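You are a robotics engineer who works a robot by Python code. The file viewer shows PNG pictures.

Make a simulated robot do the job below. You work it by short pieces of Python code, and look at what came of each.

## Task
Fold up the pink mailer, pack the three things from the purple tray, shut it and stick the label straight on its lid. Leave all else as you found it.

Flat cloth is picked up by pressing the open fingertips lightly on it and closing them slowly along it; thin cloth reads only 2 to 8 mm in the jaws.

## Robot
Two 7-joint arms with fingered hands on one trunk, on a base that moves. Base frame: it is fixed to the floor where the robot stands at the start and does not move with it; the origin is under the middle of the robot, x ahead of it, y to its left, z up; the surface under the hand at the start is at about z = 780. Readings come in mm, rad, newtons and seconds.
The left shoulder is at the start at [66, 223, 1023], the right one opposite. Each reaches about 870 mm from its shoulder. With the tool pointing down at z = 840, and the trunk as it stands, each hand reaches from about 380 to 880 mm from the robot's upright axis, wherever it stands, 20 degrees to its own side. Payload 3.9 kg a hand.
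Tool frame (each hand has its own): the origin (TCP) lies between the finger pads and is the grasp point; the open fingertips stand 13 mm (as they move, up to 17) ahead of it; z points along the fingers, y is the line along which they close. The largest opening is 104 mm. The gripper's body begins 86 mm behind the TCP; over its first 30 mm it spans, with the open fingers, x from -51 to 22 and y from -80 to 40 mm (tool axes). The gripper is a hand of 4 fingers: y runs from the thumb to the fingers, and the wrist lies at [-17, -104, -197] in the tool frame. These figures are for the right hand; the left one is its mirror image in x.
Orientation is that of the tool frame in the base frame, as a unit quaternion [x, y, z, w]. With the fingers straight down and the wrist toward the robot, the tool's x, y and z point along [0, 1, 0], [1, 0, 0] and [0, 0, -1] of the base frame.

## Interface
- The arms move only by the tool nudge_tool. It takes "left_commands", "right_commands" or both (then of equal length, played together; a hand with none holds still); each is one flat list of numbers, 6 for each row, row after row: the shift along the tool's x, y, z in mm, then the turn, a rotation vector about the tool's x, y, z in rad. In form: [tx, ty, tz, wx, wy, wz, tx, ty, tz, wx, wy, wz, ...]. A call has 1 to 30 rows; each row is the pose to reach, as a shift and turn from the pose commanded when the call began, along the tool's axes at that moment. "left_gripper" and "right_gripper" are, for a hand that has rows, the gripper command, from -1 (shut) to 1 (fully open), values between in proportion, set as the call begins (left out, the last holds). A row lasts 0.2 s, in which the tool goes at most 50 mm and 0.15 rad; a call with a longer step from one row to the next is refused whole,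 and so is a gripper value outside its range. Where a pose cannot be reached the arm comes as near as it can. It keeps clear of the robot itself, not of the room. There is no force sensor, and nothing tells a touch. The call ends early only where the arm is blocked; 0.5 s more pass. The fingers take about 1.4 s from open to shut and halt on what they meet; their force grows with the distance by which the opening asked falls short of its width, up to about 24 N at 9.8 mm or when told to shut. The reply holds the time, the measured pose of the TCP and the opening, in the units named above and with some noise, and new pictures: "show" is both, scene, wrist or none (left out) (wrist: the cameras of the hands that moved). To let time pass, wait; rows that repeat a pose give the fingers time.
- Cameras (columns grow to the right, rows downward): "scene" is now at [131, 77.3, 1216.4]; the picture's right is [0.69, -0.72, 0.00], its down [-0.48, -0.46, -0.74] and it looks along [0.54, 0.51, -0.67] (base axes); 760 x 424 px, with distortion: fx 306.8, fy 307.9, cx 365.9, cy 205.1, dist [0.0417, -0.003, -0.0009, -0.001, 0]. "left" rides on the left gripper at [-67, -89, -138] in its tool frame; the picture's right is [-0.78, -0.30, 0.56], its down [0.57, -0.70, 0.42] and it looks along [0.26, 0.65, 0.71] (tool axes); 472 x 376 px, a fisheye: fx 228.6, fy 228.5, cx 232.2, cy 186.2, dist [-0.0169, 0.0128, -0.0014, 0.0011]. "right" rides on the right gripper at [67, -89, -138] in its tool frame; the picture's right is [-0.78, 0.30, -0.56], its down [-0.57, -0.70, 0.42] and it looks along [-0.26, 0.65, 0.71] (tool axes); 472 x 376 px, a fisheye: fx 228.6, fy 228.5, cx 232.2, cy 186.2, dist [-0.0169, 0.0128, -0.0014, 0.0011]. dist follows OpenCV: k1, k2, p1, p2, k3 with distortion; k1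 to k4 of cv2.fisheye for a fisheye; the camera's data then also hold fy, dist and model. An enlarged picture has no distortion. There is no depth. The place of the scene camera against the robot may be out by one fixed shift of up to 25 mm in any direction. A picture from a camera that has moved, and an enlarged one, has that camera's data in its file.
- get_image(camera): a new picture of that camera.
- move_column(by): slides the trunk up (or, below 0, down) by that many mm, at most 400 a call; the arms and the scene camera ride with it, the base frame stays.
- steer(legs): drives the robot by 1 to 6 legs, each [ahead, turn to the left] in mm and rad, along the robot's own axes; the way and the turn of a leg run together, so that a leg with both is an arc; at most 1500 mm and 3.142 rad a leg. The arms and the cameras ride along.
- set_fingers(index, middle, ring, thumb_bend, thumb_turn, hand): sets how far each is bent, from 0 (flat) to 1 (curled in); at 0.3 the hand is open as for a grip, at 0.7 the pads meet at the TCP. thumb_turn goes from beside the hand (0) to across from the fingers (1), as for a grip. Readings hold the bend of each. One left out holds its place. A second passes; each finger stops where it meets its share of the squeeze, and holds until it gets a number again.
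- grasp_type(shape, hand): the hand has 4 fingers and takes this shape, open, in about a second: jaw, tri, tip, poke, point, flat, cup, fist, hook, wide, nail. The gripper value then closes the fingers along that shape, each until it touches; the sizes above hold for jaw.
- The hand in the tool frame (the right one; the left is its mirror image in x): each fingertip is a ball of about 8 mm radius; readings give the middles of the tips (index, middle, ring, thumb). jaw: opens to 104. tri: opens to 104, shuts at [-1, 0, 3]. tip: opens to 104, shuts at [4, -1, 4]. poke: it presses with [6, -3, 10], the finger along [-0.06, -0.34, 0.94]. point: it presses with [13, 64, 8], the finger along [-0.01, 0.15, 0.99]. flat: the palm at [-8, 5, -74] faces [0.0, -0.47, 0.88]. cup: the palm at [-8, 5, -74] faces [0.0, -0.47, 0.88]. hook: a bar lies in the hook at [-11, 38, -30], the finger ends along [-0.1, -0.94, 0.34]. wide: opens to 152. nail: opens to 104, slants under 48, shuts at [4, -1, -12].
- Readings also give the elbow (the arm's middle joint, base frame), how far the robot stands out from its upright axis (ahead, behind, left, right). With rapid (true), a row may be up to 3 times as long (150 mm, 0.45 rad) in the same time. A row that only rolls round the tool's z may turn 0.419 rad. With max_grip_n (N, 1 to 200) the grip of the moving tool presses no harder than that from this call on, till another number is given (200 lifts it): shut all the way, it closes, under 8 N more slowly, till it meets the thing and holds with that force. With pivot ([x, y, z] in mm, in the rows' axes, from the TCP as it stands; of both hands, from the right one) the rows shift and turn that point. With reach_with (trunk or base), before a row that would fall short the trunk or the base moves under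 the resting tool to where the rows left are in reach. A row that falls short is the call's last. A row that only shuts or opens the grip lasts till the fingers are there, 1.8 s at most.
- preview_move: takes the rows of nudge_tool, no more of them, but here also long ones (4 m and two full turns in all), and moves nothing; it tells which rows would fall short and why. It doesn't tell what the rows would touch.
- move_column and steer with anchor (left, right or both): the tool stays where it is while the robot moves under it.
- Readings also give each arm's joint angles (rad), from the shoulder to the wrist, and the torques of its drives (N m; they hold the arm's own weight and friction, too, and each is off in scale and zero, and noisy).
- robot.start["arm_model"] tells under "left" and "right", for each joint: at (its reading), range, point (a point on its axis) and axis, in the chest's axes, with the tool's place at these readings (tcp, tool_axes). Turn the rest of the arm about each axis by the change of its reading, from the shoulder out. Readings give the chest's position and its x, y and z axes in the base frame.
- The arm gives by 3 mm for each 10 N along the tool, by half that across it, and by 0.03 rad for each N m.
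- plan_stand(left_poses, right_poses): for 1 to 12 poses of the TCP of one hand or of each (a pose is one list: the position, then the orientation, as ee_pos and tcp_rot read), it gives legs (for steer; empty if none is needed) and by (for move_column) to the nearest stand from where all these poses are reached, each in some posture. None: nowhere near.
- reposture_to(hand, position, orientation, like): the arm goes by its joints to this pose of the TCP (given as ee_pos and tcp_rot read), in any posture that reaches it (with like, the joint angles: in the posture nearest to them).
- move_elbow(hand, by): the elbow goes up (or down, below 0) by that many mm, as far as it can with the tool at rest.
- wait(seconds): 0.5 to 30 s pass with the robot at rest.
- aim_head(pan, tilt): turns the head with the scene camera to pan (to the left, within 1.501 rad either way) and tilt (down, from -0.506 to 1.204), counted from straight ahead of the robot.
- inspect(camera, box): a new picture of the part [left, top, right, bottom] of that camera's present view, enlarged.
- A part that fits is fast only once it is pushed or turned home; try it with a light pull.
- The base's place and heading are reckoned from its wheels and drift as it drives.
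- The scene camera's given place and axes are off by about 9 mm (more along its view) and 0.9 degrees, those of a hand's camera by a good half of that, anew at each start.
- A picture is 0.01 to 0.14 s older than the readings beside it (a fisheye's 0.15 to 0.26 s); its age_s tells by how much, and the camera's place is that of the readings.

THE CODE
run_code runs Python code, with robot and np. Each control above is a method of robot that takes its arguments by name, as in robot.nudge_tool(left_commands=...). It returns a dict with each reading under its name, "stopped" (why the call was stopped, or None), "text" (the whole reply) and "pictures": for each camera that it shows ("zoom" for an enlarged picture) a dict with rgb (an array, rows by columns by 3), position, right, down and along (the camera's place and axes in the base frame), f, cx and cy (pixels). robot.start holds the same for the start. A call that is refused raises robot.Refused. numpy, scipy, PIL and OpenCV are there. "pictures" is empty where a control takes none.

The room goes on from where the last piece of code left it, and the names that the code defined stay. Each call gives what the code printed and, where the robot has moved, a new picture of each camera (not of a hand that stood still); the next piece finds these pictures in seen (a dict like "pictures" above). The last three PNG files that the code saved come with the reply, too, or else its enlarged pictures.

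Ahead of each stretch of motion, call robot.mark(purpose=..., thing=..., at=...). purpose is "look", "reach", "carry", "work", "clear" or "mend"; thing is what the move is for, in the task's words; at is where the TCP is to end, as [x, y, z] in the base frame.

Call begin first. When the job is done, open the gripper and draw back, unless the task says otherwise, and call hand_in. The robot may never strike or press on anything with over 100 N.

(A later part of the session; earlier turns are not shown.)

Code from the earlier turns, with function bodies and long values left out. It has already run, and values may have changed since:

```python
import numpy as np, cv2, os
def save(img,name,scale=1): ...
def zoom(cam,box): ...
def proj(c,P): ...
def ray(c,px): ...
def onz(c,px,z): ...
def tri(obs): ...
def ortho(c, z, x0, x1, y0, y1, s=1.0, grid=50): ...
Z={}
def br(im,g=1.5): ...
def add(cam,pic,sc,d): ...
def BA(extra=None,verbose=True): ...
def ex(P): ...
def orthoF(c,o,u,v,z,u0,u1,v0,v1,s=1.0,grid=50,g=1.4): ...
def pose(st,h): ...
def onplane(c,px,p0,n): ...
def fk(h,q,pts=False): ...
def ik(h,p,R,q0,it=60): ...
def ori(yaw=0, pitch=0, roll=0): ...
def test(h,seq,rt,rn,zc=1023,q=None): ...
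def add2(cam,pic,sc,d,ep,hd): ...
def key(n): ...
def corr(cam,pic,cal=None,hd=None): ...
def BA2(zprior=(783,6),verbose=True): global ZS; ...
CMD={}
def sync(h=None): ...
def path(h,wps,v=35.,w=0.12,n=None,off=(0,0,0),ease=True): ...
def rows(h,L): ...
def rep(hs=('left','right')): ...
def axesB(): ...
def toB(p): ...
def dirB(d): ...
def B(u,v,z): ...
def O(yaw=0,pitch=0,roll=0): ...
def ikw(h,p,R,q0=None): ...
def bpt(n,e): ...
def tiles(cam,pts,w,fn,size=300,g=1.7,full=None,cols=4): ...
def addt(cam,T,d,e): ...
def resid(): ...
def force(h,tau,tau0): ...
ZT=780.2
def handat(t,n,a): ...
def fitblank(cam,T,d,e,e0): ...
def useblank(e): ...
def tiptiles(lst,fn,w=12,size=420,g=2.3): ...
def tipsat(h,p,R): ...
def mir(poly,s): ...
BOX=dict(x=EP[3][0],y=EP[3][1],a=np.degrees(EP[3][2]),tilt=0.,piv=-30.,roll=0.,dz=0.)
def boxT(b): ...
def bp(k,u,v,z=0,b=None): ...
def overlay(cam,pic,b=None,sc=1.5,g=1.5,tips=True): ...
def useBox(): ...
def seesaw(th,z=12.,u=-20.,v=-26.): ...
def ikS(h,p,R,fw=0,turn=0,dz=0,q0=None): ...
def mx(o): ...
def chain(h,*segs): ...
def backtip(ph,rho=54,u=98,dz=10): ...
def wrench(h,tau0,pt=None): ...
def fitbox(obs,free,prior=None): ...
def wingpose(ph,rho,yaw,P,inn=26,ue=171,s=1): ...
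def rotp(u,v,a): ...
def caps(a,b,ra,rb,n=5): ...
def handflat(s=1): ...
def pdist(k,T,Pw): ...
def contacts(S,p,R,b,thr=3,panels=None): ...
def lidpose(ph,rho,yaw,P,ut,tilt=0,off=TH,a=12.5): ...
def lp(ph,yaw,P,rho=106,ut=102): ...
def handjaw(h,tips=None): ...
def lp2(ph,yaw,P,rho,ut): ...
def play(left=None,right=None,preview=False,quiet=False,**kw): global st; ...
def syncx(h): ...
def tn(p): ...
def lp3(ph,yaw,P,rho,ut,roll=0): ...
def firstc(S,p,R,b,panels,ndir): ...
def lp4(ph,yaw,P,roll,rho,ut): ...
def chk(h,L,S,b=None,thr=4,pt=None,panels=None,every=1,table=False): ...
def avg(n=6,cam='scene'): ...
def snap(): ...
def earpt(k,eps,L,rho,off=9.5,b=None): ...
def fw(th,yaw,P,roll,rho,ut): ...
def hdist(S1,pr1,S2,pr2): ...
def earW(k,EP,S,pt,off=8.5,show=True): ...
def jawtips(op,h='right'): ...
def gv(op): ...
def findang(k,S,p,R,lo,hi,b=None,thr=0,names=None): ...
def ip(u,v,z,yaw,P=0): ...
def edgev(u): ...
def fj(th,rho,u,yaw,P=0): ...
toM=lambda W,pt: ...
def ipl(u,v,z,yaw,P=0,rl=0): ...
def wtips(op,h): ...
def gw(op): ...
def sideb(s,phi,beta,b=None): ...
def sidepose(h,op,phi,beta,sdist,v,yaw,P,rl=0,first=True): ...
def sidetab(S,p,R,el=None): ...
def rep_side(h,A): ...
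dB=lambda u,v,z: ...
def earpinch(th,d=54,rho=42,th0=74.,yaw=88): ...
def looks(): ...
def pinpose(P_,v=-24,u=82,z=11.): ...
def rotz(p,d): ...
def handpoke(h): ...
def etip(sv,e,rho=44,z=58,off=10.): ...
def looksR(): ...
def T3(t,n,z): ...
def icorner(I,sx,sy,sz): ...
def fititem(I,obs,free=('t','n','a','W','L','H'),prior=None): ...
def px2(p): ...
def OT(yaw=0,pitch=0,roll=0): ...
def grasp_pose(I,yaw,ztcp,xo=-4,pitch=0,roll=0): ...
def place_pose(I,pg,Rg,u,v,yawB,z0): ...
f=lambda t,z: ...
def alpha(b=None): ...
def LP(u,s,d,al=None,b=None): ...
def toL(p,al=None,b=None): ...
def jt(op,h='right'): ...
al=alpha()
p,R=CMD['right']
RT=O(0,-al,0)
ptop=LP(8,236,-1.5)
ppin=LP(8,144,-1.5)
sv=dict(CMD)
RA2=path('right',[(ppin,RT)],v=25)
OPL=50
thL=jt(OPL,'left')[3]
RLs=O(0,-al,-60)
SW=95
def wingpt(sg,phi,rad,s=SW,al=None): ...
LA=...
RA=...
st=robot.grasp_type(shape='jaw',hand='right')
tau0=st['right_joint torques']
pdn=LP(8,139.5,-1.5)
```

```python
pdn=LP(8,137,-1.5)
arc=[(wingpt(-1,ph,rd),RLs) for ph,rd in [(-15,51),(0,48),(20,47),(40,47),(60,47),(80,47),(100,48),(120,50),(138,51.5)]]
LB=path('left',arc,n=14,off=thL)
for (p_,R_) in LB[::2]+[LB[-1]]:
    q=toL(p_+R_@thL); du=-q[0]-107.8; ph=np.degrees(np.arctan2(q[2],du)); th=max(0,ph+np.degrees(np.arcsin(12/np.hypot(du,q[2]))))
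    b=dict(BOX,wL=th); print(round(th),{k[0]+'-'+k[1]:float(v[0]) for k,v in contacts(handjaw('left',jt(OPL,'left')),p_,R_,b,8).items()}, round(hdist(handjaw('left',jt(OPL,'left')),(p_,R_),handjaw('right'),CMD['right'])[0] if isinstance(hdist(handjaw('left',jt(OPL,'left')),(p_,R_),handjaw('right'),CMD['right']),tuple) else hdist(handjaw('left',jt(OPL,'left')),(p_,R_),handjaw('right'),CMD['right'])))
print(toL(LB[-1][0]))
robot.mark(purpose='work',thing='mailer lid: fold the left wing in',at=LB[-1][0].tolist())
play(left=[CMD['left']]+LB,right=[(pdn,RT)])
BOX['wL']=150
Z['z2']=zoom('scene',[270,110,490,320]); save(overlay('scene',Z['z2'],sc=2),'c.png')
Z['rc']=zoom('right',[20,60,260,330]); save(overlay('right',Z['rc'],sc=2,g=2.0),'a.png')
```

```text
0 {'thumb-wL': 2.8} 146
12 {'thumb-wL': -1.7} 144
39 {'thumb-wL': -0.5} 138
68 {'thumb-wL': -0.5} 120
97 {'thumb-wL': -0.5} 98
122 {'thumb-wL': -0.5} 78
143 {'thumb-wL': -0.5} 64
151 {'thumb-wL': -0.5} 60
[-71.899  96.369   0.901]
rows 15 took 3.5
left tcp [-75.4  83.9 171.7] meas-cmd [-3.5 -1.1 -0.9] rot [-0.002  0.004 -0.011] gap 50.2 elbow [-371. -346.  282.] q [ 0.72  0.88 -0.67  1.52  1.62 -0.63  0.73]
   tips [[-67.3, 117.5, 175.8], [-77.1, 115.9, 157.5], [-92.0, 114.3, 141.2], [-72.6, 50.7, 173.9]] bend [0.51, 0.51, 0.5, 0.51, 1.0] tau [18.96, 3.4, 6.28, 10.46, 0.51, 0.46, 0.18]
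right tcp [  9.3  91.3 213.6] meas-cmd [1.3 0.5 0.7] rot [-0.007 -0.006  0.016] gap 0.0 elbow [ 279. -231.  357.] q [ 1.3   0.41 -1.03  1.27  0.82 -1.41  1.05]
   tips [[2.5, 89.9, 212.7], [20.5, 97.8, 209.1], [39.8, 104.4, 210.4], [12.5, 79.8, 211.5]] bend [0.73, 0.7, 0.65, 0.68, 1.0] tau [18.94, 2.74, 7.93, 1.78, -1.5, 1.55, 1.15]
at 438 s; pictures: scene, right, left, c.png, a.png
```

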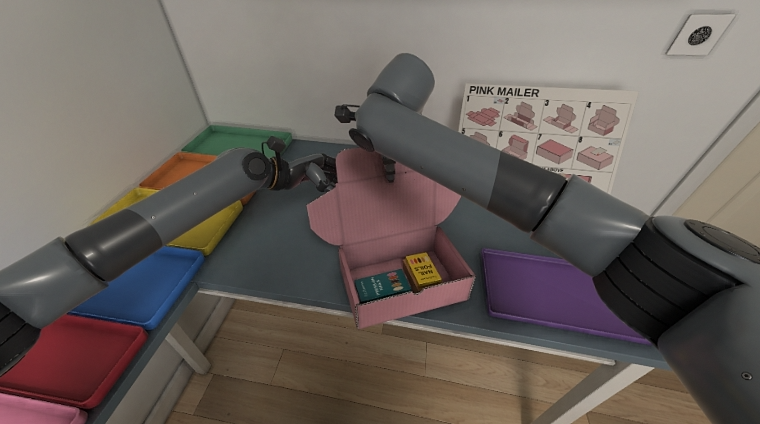

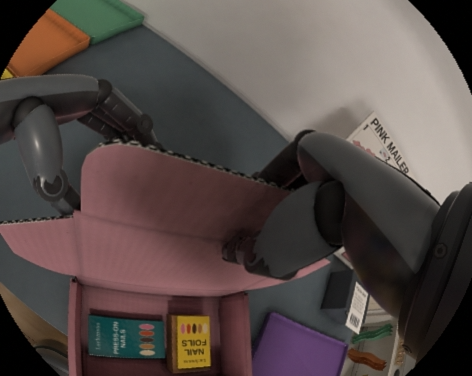

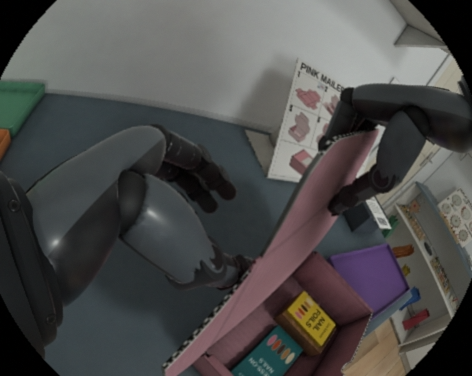

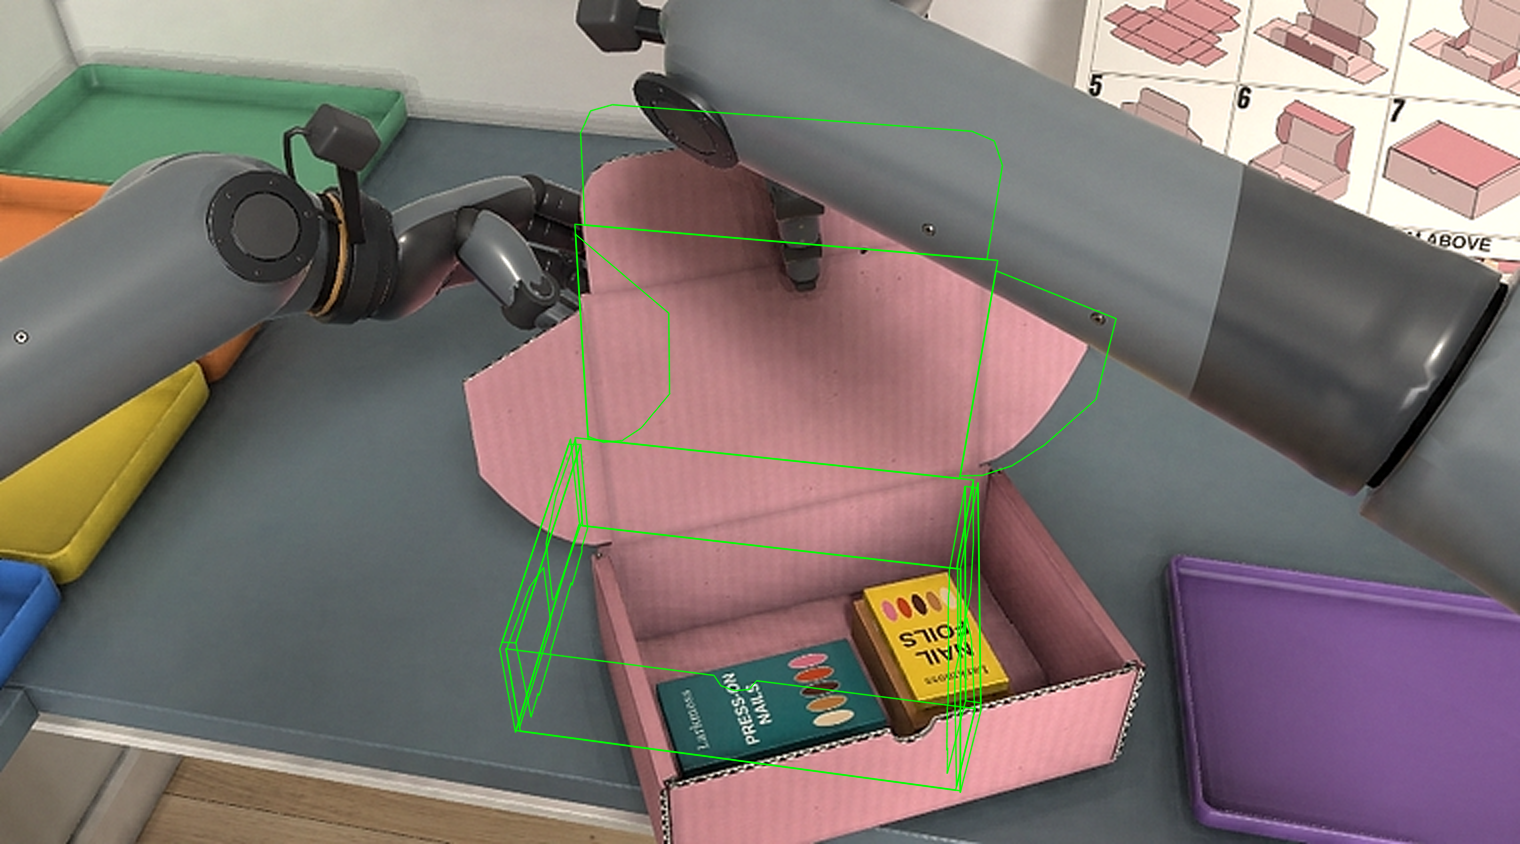

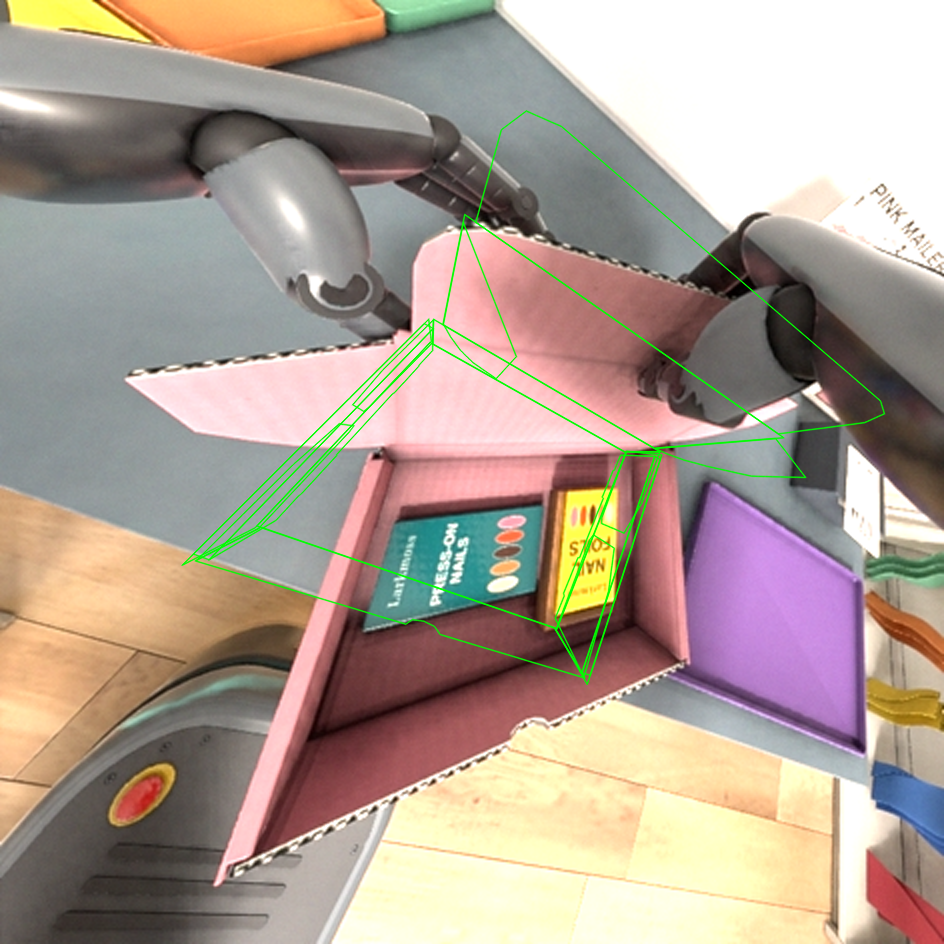

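```python
BOX['wL']=8
Z['z3']=zoom('scene',[295,150,495,345]); save(br(Z['z3']['rgb'],1.5),'c.png',2)
print(wrench('right',tau0))
```

```text
[-4.4  3.9 -0.8]
at 438 s; pictures: c.png
```

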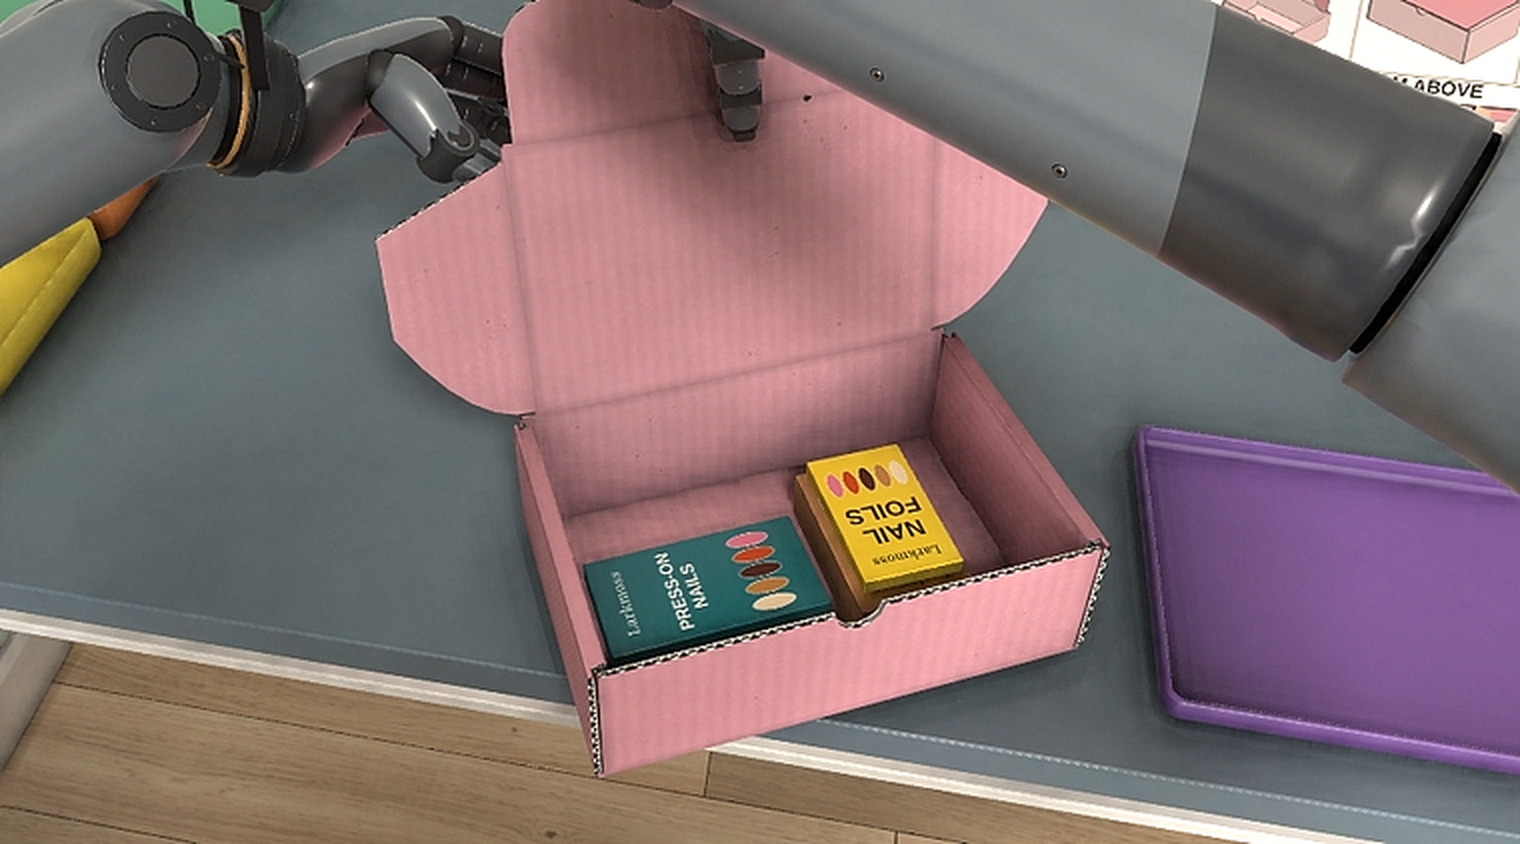

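```python
BOX0=dict(BOX)
BOX['a']+=24; BOX['x'],BOX['y']=B(40,-10,0)[:2]
obsS=('scene',Z['z3'],2,{('lid',-107.8,292):(503,146),('wL',-171,263.5):(377,242),('wL',-171,212):(392,338),('F',-10.5,-146.4,-1.5):(835,614),('F',10.5,-146.4,-1.5):(885,602),('F',-115.6,-146.4,-1.5):(597,674),('F',115.6,-146.4,-1.5):(1100,545),('Bk',115.6,148):(946,327),('Bk',-115.6,148):(518,416),('floor',-118,-77,-3):(600,777),('floor',118,-77,-3):(1077,648),('floor',107,74.3):(930,437)})
obsR=('right',Z['rc'],2,{('wL',-171,263.5):(128,377),('wL',-171,212):(195,433),('lid',-107.8,292):(395,333),('F',-115.6,-146.4,-1.5):(232,871),('F',115.6,-146.4,-1.5):(684,662),('F',-10.5,-146.4,-1.5):(513,735),('F',10.5,-146.4,-1.5):(553,720),('Bk',-115.6,148):(372,449)})
BOX['piv']=0
fitbox([obsS,obsR],['x','y','a','F','Bk','lid','wL','tilt','roll','dz'],prior={'F':1,'Bk':2})
save(overlay('scene',Z['z3'],sc=2),'c.png'); save(overlay('right',Z['rc'],sc=2,g=2.0),'a.png')
print('centre tn',tn([BOX['x'],BOX['y']]),'corners',[np.round(tn(bp('floor',u,v)),0).tolist() for u in(-120,120) for v in (-77,77)],[round(bp('floor',u,v,-3)[2]-ZT,1) for u in(-120,120) for v in (-77,77)])
for h in ('left','right'):
    pm,Rm=pose(st,h); print(h,contacts(handjaw(h),pm,Rm,BOX,6))
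```

```text
{'x': 310.2, 'y': 315.4, 'a': 40.5, 'F': 90.8, 'Bk': 87.8, 'lid': -9.6, 'wL': 9.5, 'tilt': -5.0, 'roll': 0.3, 'dz': 7.5} origin in frame [ 56.4 -33.2] rms 1.67
centre tn [-226.354  380.099] corners [[-301.0, 259.0], [-368.0, 397.0], [-85.0, 364.0], [-152.0, 502.0]] [np.float64(14.7), np.float64(1.3), np.float64(13.5), np.float64(0.1)]
left {('thumb', 'wL'): (4.0, [-111, 276, -19]), ('thumb', 'lid'): (3.4, [-104, 268, -18])}
right {('index', 'tuck'): (-2.2, [1, 293, -9]), ('index', 'lid'): (-2.2, [1, 293, -9]), ('middle', 'tuck'): (-1.0, [21, 289, -10]), ('middle', 'lid'): (-1.5, [21, 289, -10]), ('ring', 'tuck'): (-7.2, [53, 362, -5]), ('ring', 'lid'): (-3.8, [41, 290, -8]), ('thumb', 'tuck'): (-4.0, [6, 287, 3]), ('thumb', 'lid'): (-6.3, [6, 288, 3])}
at 438 s; pictures: c.png, a.png
```

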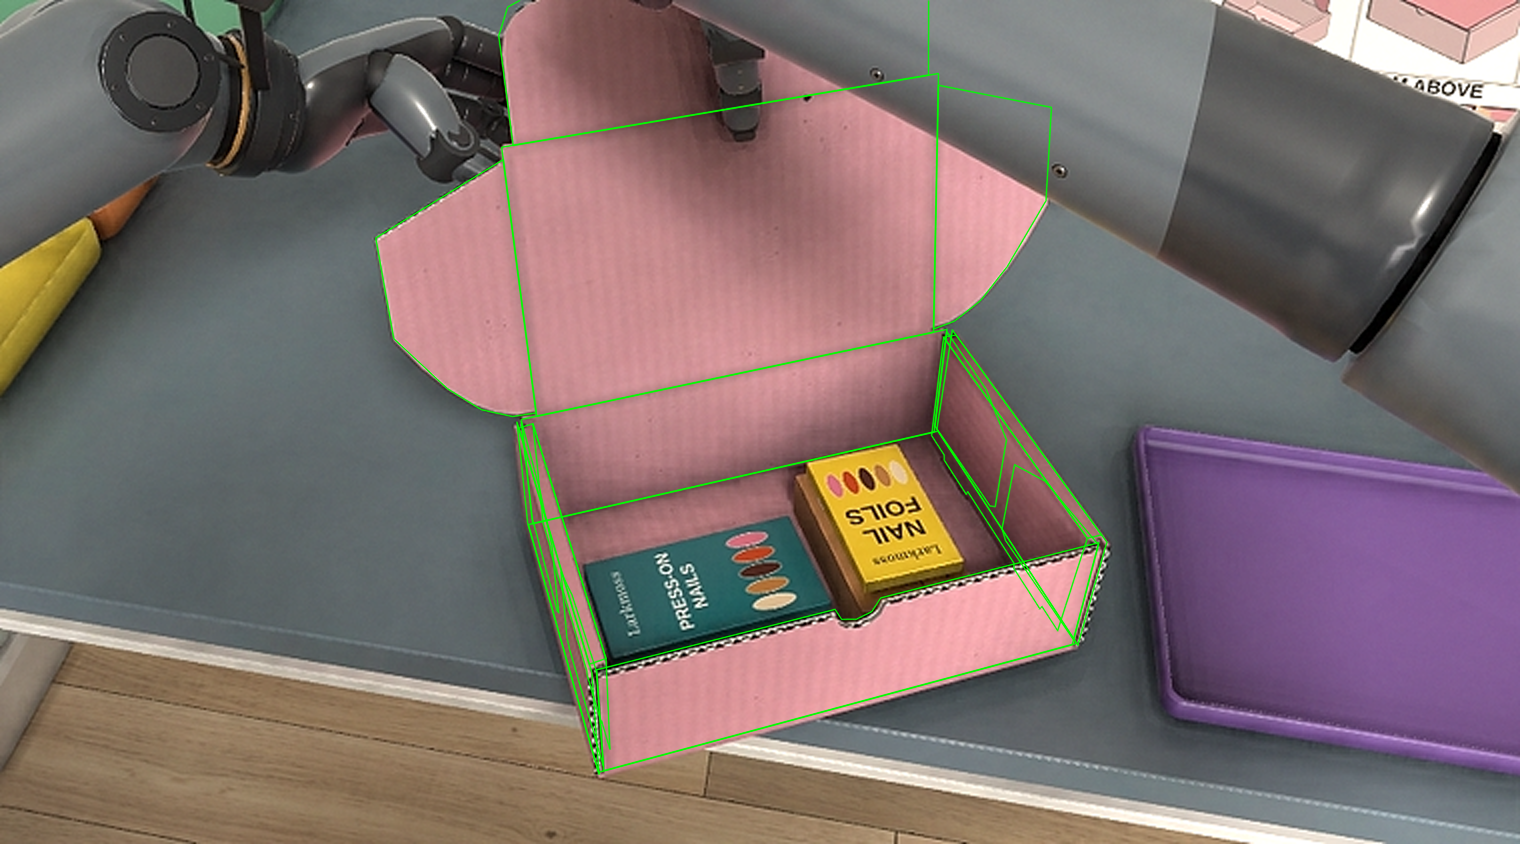

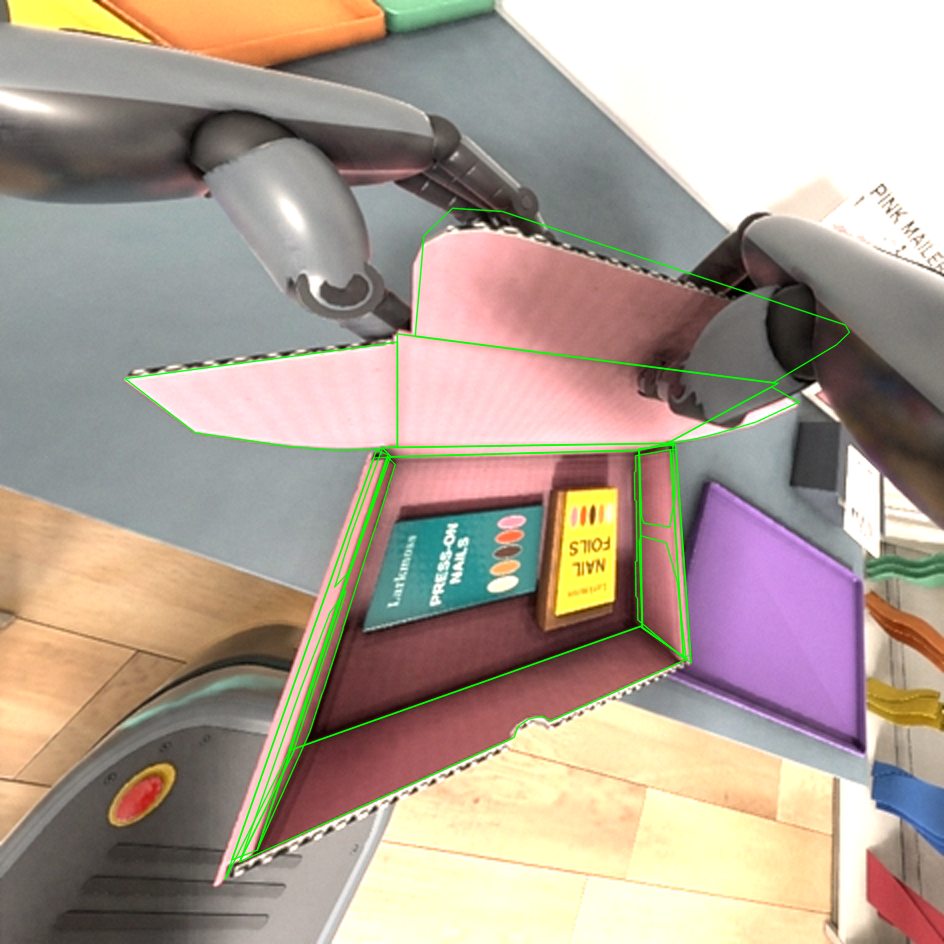

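```python
LC=path('left',[(B(-92,80,173),RLs),(B(-135,112,172),RLs),(B(-185,120,171),O(-3,4,-58)),(B(-215,95,170),O(-10,2,-52))],n=11,off=thL)
pup=LP(8,146.5,-1.5,b=BOX0)
RC=path('right',[(pup+dB(0,-2,-3),RT),(pup+dB(0,4,0),O(-2,5)),(pup+dB(0,10,0),O(-4,5))],n=11)
robot.mark(purpose='mend',thing='pink mailer: set it straight again',at=RC[-1][0].tolist())
play(left=LC,right=RC); print(wrench('right',tau0))
Z['z3']=zoom('scene',[295,150,495,345]); save(overlay('scene',Z['z3'],BOX0,sc=2),'c.png')
Z['rc']=zoom('right',[20,60,260,370]); save(br(Z['rc']['rgb'],2.0),'a.png',2)
```

```text
rows 11 took 2.7
left tcp [-212.9  127.5  169.5] meas-cmd [-1.6 -1.  -1. ] rot [0.003 0.003 0.003] gap 50.1 elbow [-325. -290.  319.] q [ 0.98  0.74 -0.46  0.76  1.84 -1.14 -0.03]
   tips [[-198.6, 158.9, 174.3], [-210.8, 160.3, 157.5], [-227.7, 162.5, 143.3], [-216.4, 92.9, 169.9]] bend [0.51, 0.51, 0.5, 0.5, 1.0] tau [21.73, 6.77, 4.02, 6.87, 0.38, 0.17, -0.09]
right tcp [  7.7 101.9 220.4] meas-cmd [-0.3  0.3 -2. ] rot [ 0.001 -0.008 -0.001] gap 0.0 elbow [ 265. -230.  365.] q [ 1.34  0.36 -1.04  1.19  0.8  -1.44  1.11]
   tips [[1.6, 106.8, 215.6], [18.8, 106.0, 217.0], [37.6, 103.7, 221.1], [5.4, 94.0, 218.9]] bend [0.71, 0.71, 0.71, 0.69, 1.0] tau [20.24, 3.92, 7.46, 1.71, -1.5, 0.38, 0.19]
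[-0.5 -1.4  2.6]
at 441 s; pictures: scene, right, left, c.png, a.png
```

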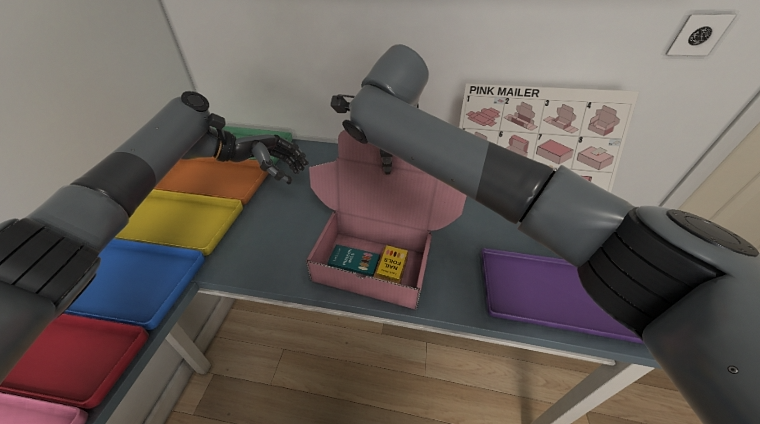

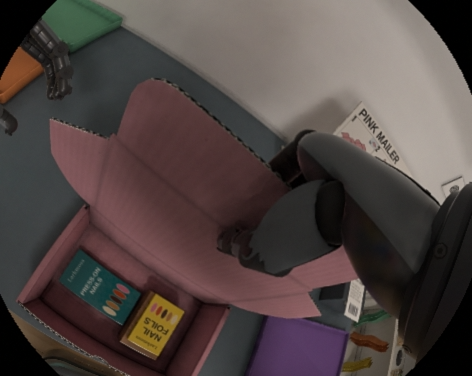

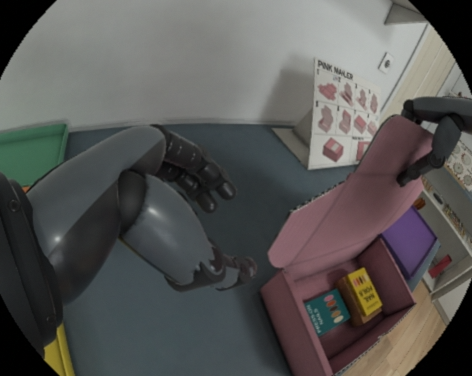

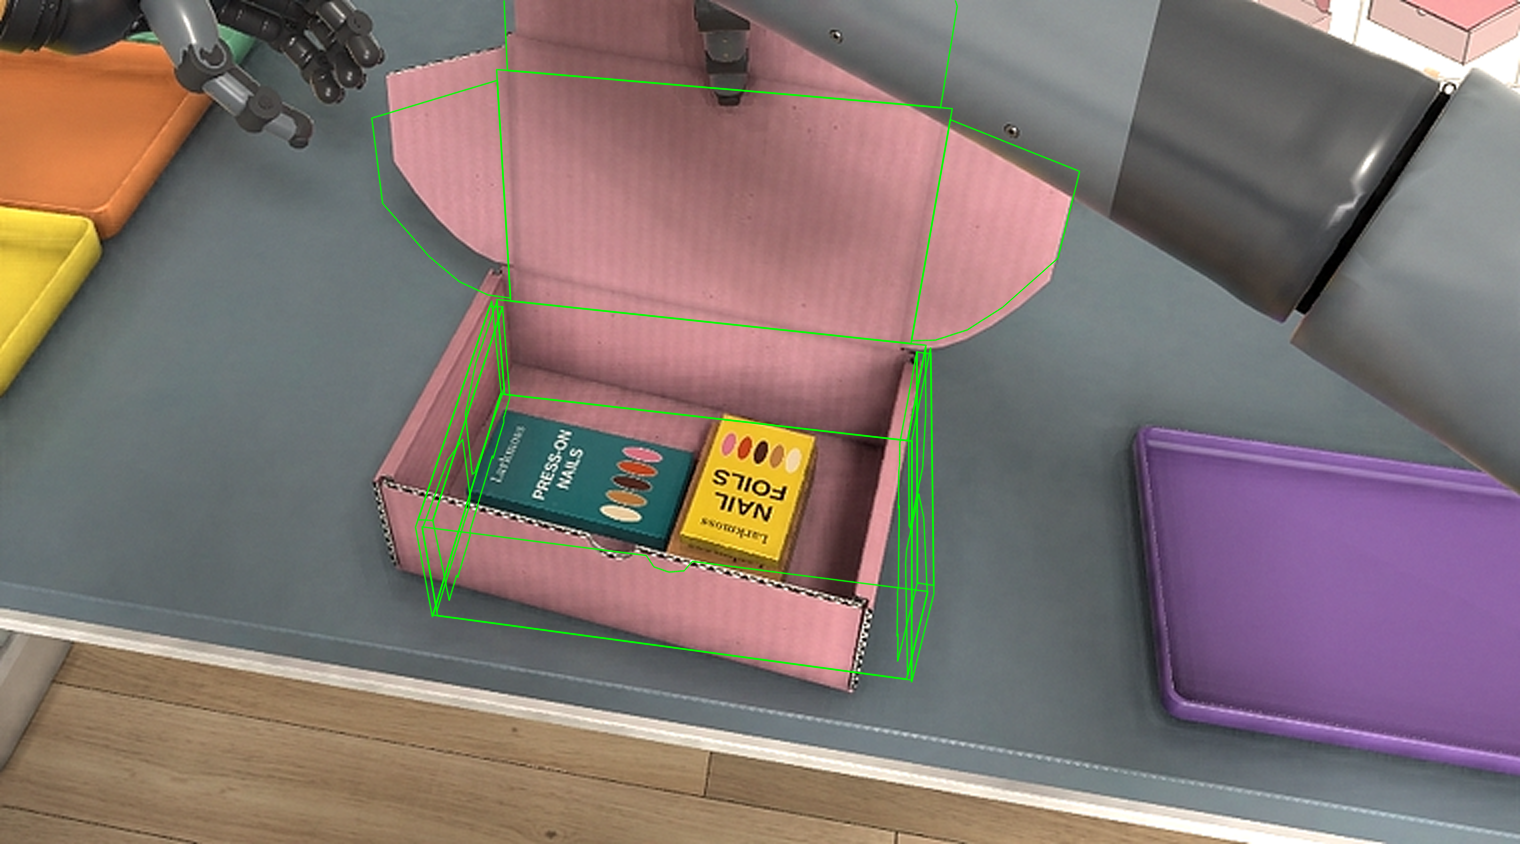

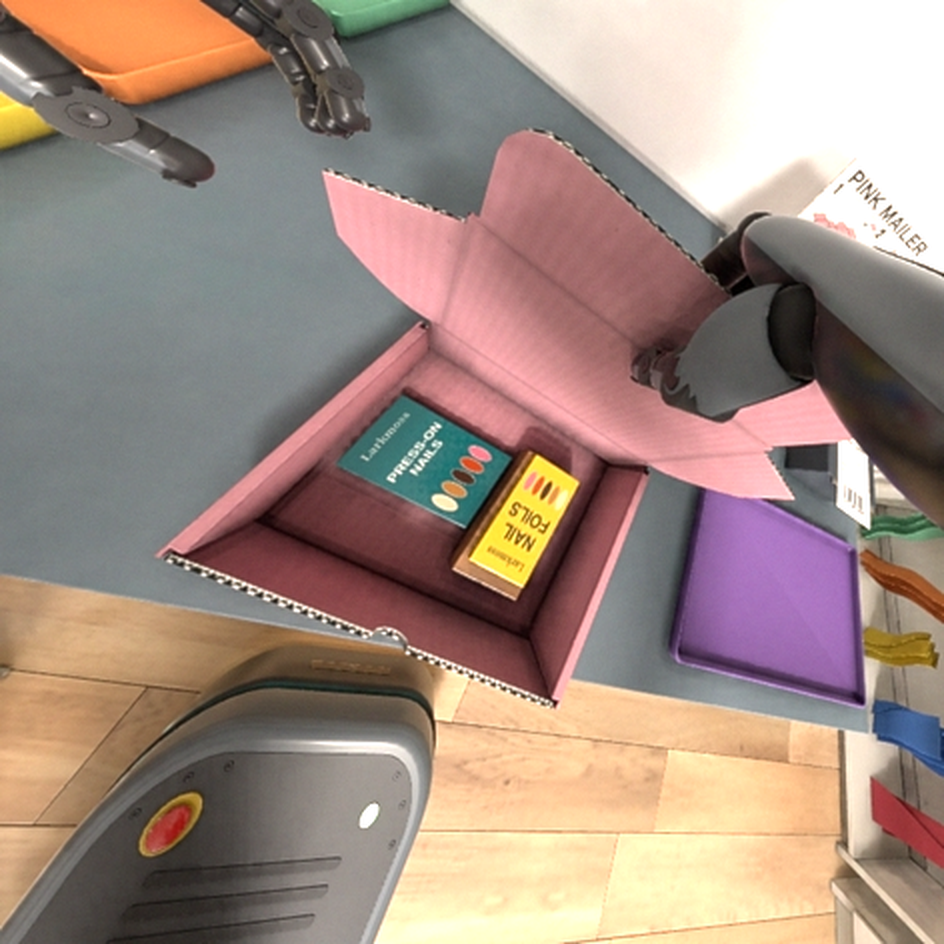

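```python
BOX.update(BOX0); BOX['a']-=7; BOX['piv']=-77
obsS=('scene',Z['z3'],2,{('lid',-107.8,292):(509,33),('wL',-171,263.5):(388,76),('wL',-171,212):(395,162),('wR',171,212):(1050,280),('F',-10.5,-146.4,-1.5):(586,535),('F',10.5,-146.4,-1.5):(637,549),('F',-115.6,-146.4,-1.5):(384,482),('F',115.6,-146.4,-1.5):(864,604),('Bk',115.6,148):(917,353),('Bk',-115.6,148):(497,264),('floor',-118,-77,-3):(398,567),('floor',118,-77,-3):(853,691)})
obsR=('right',Z['rc'],2,{('wL',-171,263.5):(323,172),('wL',-171,212):(337,232),('lid',-107.8,292):(471,215),('F',-115.6,-146.4,-1.5):(168,557),('F',115.6,-146.4,-1.5):(552,704),('wR',171,212):(794,498),('Bk',115.6,148):(645,467)})
fitbox([obsS,obsR],['x','y','a','Bk','lid','wL','wR','tilt','roll'],prior={'F':1,'Bk':2})
print('centre tn',tn([BOX['x'],BOX['y']]),[round(bp('floor',u,v,-3)[2]-ZT,1) for u in(-120,120) for v in (-77,77)])
```

```text
{'x': 331.8, 'y': 393.7, 'a': 7.0, 'Bk': 88.3, 'lid': -8.6, 'wL': 10.7, 'wR': 0.1, 'tilt': 3.0, 'roll': -0.8} origin in frame [-13.    9.1] rms 4.34
centre tn [-296.602  420.878] [np.float64(-1.9), np.float64(6.3), np.float64(1.7), np.float64(9.8)]
at 441 s; pictures: none, as the robot has not moved
```

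```python
def resid(obs):
    for cam,pic,sc,d in obs:
        c=corr(cam,pic)
        print(cam,{k:np.round((proj(c,bp(k[0],k[1],k[2],k[3] if len(k)>3 else 0))+0.5)*sc-0.5-np.array(px)).astype(int).tolist() for k,px in d.items()})
resid([obsS,obsR])
fitbox([obsS,obsR],['x','y','a','Bk','lid','wL','wR','tilt','roll','dz'],prior={'F':1,'Bk':2}); resid([obsS,obsR])
print([round(bp('floor',u,v,-3)[2]-ZT,1) for u in(-120,120) for v in (-77,77)])
save(overlay('right',Z['rc'],sc=2,g=2.0),'a.png')
```

```text
scene {('lid', -107.8, 292): [-3, -4], ('wL', -171, 263.5): [-3, -4], ('wL', -171, 212): [-1, -4], ('wR', 171, 212): [5, -8], ('F', -10.5, -146.4, -1.5): [6, 1], ('F', 10.5, -146.4, -1.5): [-2, -1], ('F', -115.6, -146.4, -1.5): [0, 1], ('F', 115.6, -146.4, -1.5): [0, 2], ('Bk', 115.6, 148): [3, -1], ('Bk', -115.6, 148): [4, 0], ('floor', -118, -77, -3): [4, 4], ('floor', 118, -77, -3): [1, 3]}
right {('wL', -171, 263.5): [-6, -7], ('wL', -171, 212): [-3, 0], ('lid', -107.8, 292): [-2, -6], ('F', -115.6, -146.4, -1.5): [5, -5], ('F', 115.6, -146.4, -1.5): [1, 5], ('wR', 171, 212): [-46, 4], ('Bk', 115.6, 148): [8, 5]}
{'x': 331.3, 'y': 393.5, 'a': 7.0, 'Bk': 88.5, 'lid': -8.4, 'wL': 10.6, 'wR': 0.1, 'tilt': 2.6, 'roll': -0.9, 'dz': 1.2} origin in frame [-12.9   8.5] rms 4.33
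scene {('lid', -107.8, 292): [-3, -4], ('wL', -171, 263.5): [-3, -4], ('wL', -171, 212): [-1, -3], ('wR', 171, 212): [6, -9], ('F', -10.5, -146.4, -1.5): [6, 0], ('F', 10.5, -146.4, -1.5): [-2, -3], ('F', -115.6, -146.4, -1.5): [0, 0], ('F', 115.6, -146.4, -1.5): [0, 1], ('Bk', 115.6, 148): [3, -1], ('Bk', -115.6, 148): [4, 1], ('floor', -118, -77, -3): [4, 3], ('floor', 118, -77, -3): [2, 3]}
right {('wL', -171, 263.5): [-6, -7], ('wL', -171, 212): [-3, 1], ('lid', -107.8, 292): [-2, -6], ('F', -115.6, -146.4, -1.5): [3, -4], ('F', 115.6, -146.4, -1.5): [2, 7], ('wR', 171, 212): [-46, 4], ('Bk', 115.6, 148): [9, 5]}
[np.float64(-0.7), np.float64(6.3), np.float64(3.0), np.float64(10.0)]
at 441 s; pictures: a.png
```

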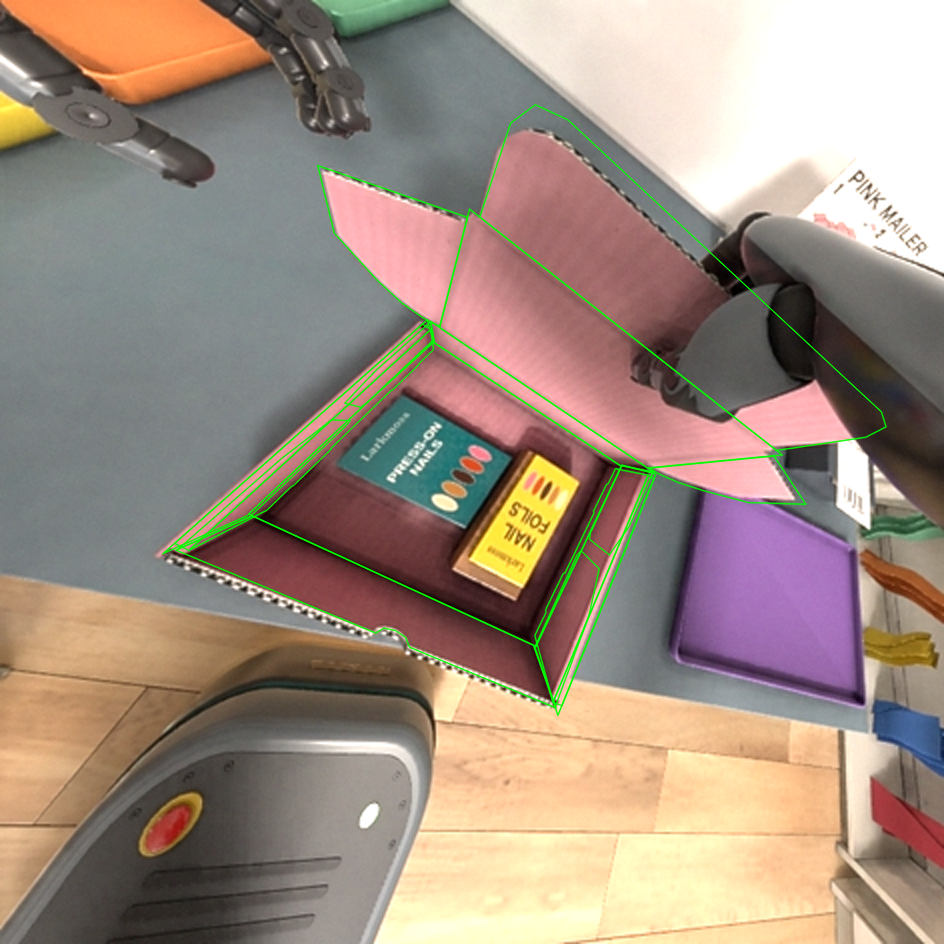

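```python
p,R=CMD['right']
RC=path('right',[(p+dB(0,0,-0.5),O(2,5)),(p+dB(0,-1,-2),O(4.5,5)),(p+dB(0,-2,-7),O(4.5,5))],n=8)
Rw=O(-90,5)
LC=path('left',[(B(-235,60,165),O(-35,2,-36)),(B(-195,0,145),O(-66,4,-14)),(B(-135,-10,118),O(-87,5,-2)),(B(-116,-10,104),Rw)],v=36,w=0.13)
b=dict(BOX0); b['x'],b['y']=B(0,8,0)[:2]; b['wL']=11; b['lid']=-5
chk('left',LC+[(B(-116,-10,52),Rw)],handjaw('left',jt(50,'left')),b=b,thr=15,every=2)
robot.mark(purpose='mend',thing='pink mailer: set it straight and hold it',at=B(-116,-10,52).tolist())
play(left=LC,right=RC); print(wrench('right',tau0))
Z['z3']=zoom('scene',[295,150,495,345]); save(overlay('scene',Z['z3'],b,sc=2),'c.png')
Z['rc']=zoom('right',[20,60,260,370]); save(overlay('right',Z['rc'],b,sc=2,g=2.0),'a.png')
```

```text
0 [-216  116  170] e0 q4 0.74 el [-310 -285  310] {}
2 [-226   89  169] e0 q4 0.79 el [-321 -290  312] {}
4 [-234   63  165] e0 q4 0.85 el [-334 -294  324] {}
6 [-233   38  161] e0 q4 1.01 el [-353 -307  327] {}
8 [-216   13  153] e0 q4 1.23 el [-372 -322  331] {}
10 [-192   -1  144] e0 q4 1.37 el [-377 -324  338] {}
12 [-165   -6  133] e0 q4 1.44 el [-372 -320  338] {}
14 [-134  -10  117] e0 q4 1.50 el [-364 -314  334] {}
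16 [-116  -10   52] e0 q4 1.43 el [-345 -313  301] {}
rows 16 took 3.6
left tcp [-117.2  -10.   104.2] meas-cmd [-1.2  0.   0.2] rot [-0.001  0.006 -0.003] gap 50.1 elbow [-346. -314.  295.] q [ 0.86  0.82 -0.73  1.51  1.59 -1.37 -0.92]
   tips [[-84.5, -20.1, 97.9], [-84.6, 0.7, 97.1], [-84.4, 22.4, 101.7], [-151.9, -10.8, 105.0]] bend [0.51, 0.51, 0.5, 0.5, 1.0] tau [18.51, 5.07, 6.41, 4.8, -0.37, 0.26, 0.07]
right tcp [  7.2  99.6 217. ] meas-cmd [-0.8 -0.1  1.6] rot [ 0.002 -0.001 -0.005] gap 0.0 elbow [ 278. -229.  364.] q [ 1.32  0.41 -1.04  1.23  0.85 -1.36  0.98]
   tips [[-0.3, 104.9, 212.2], [18.5, 103.9, 213.0], [37.2, 104.7, 218.6], [6.3, 91.8, 215.3]] bend [0.7, 0.71, 0.72, 0.69, 1.0] tau [16.99, 4.59, 5.82, 1.34, -0.99, -0.24, 0.06]
[ 2.1 -3.7 -1.2]
at 444 s; pictures: scene, right, left, c.png, a.png
```

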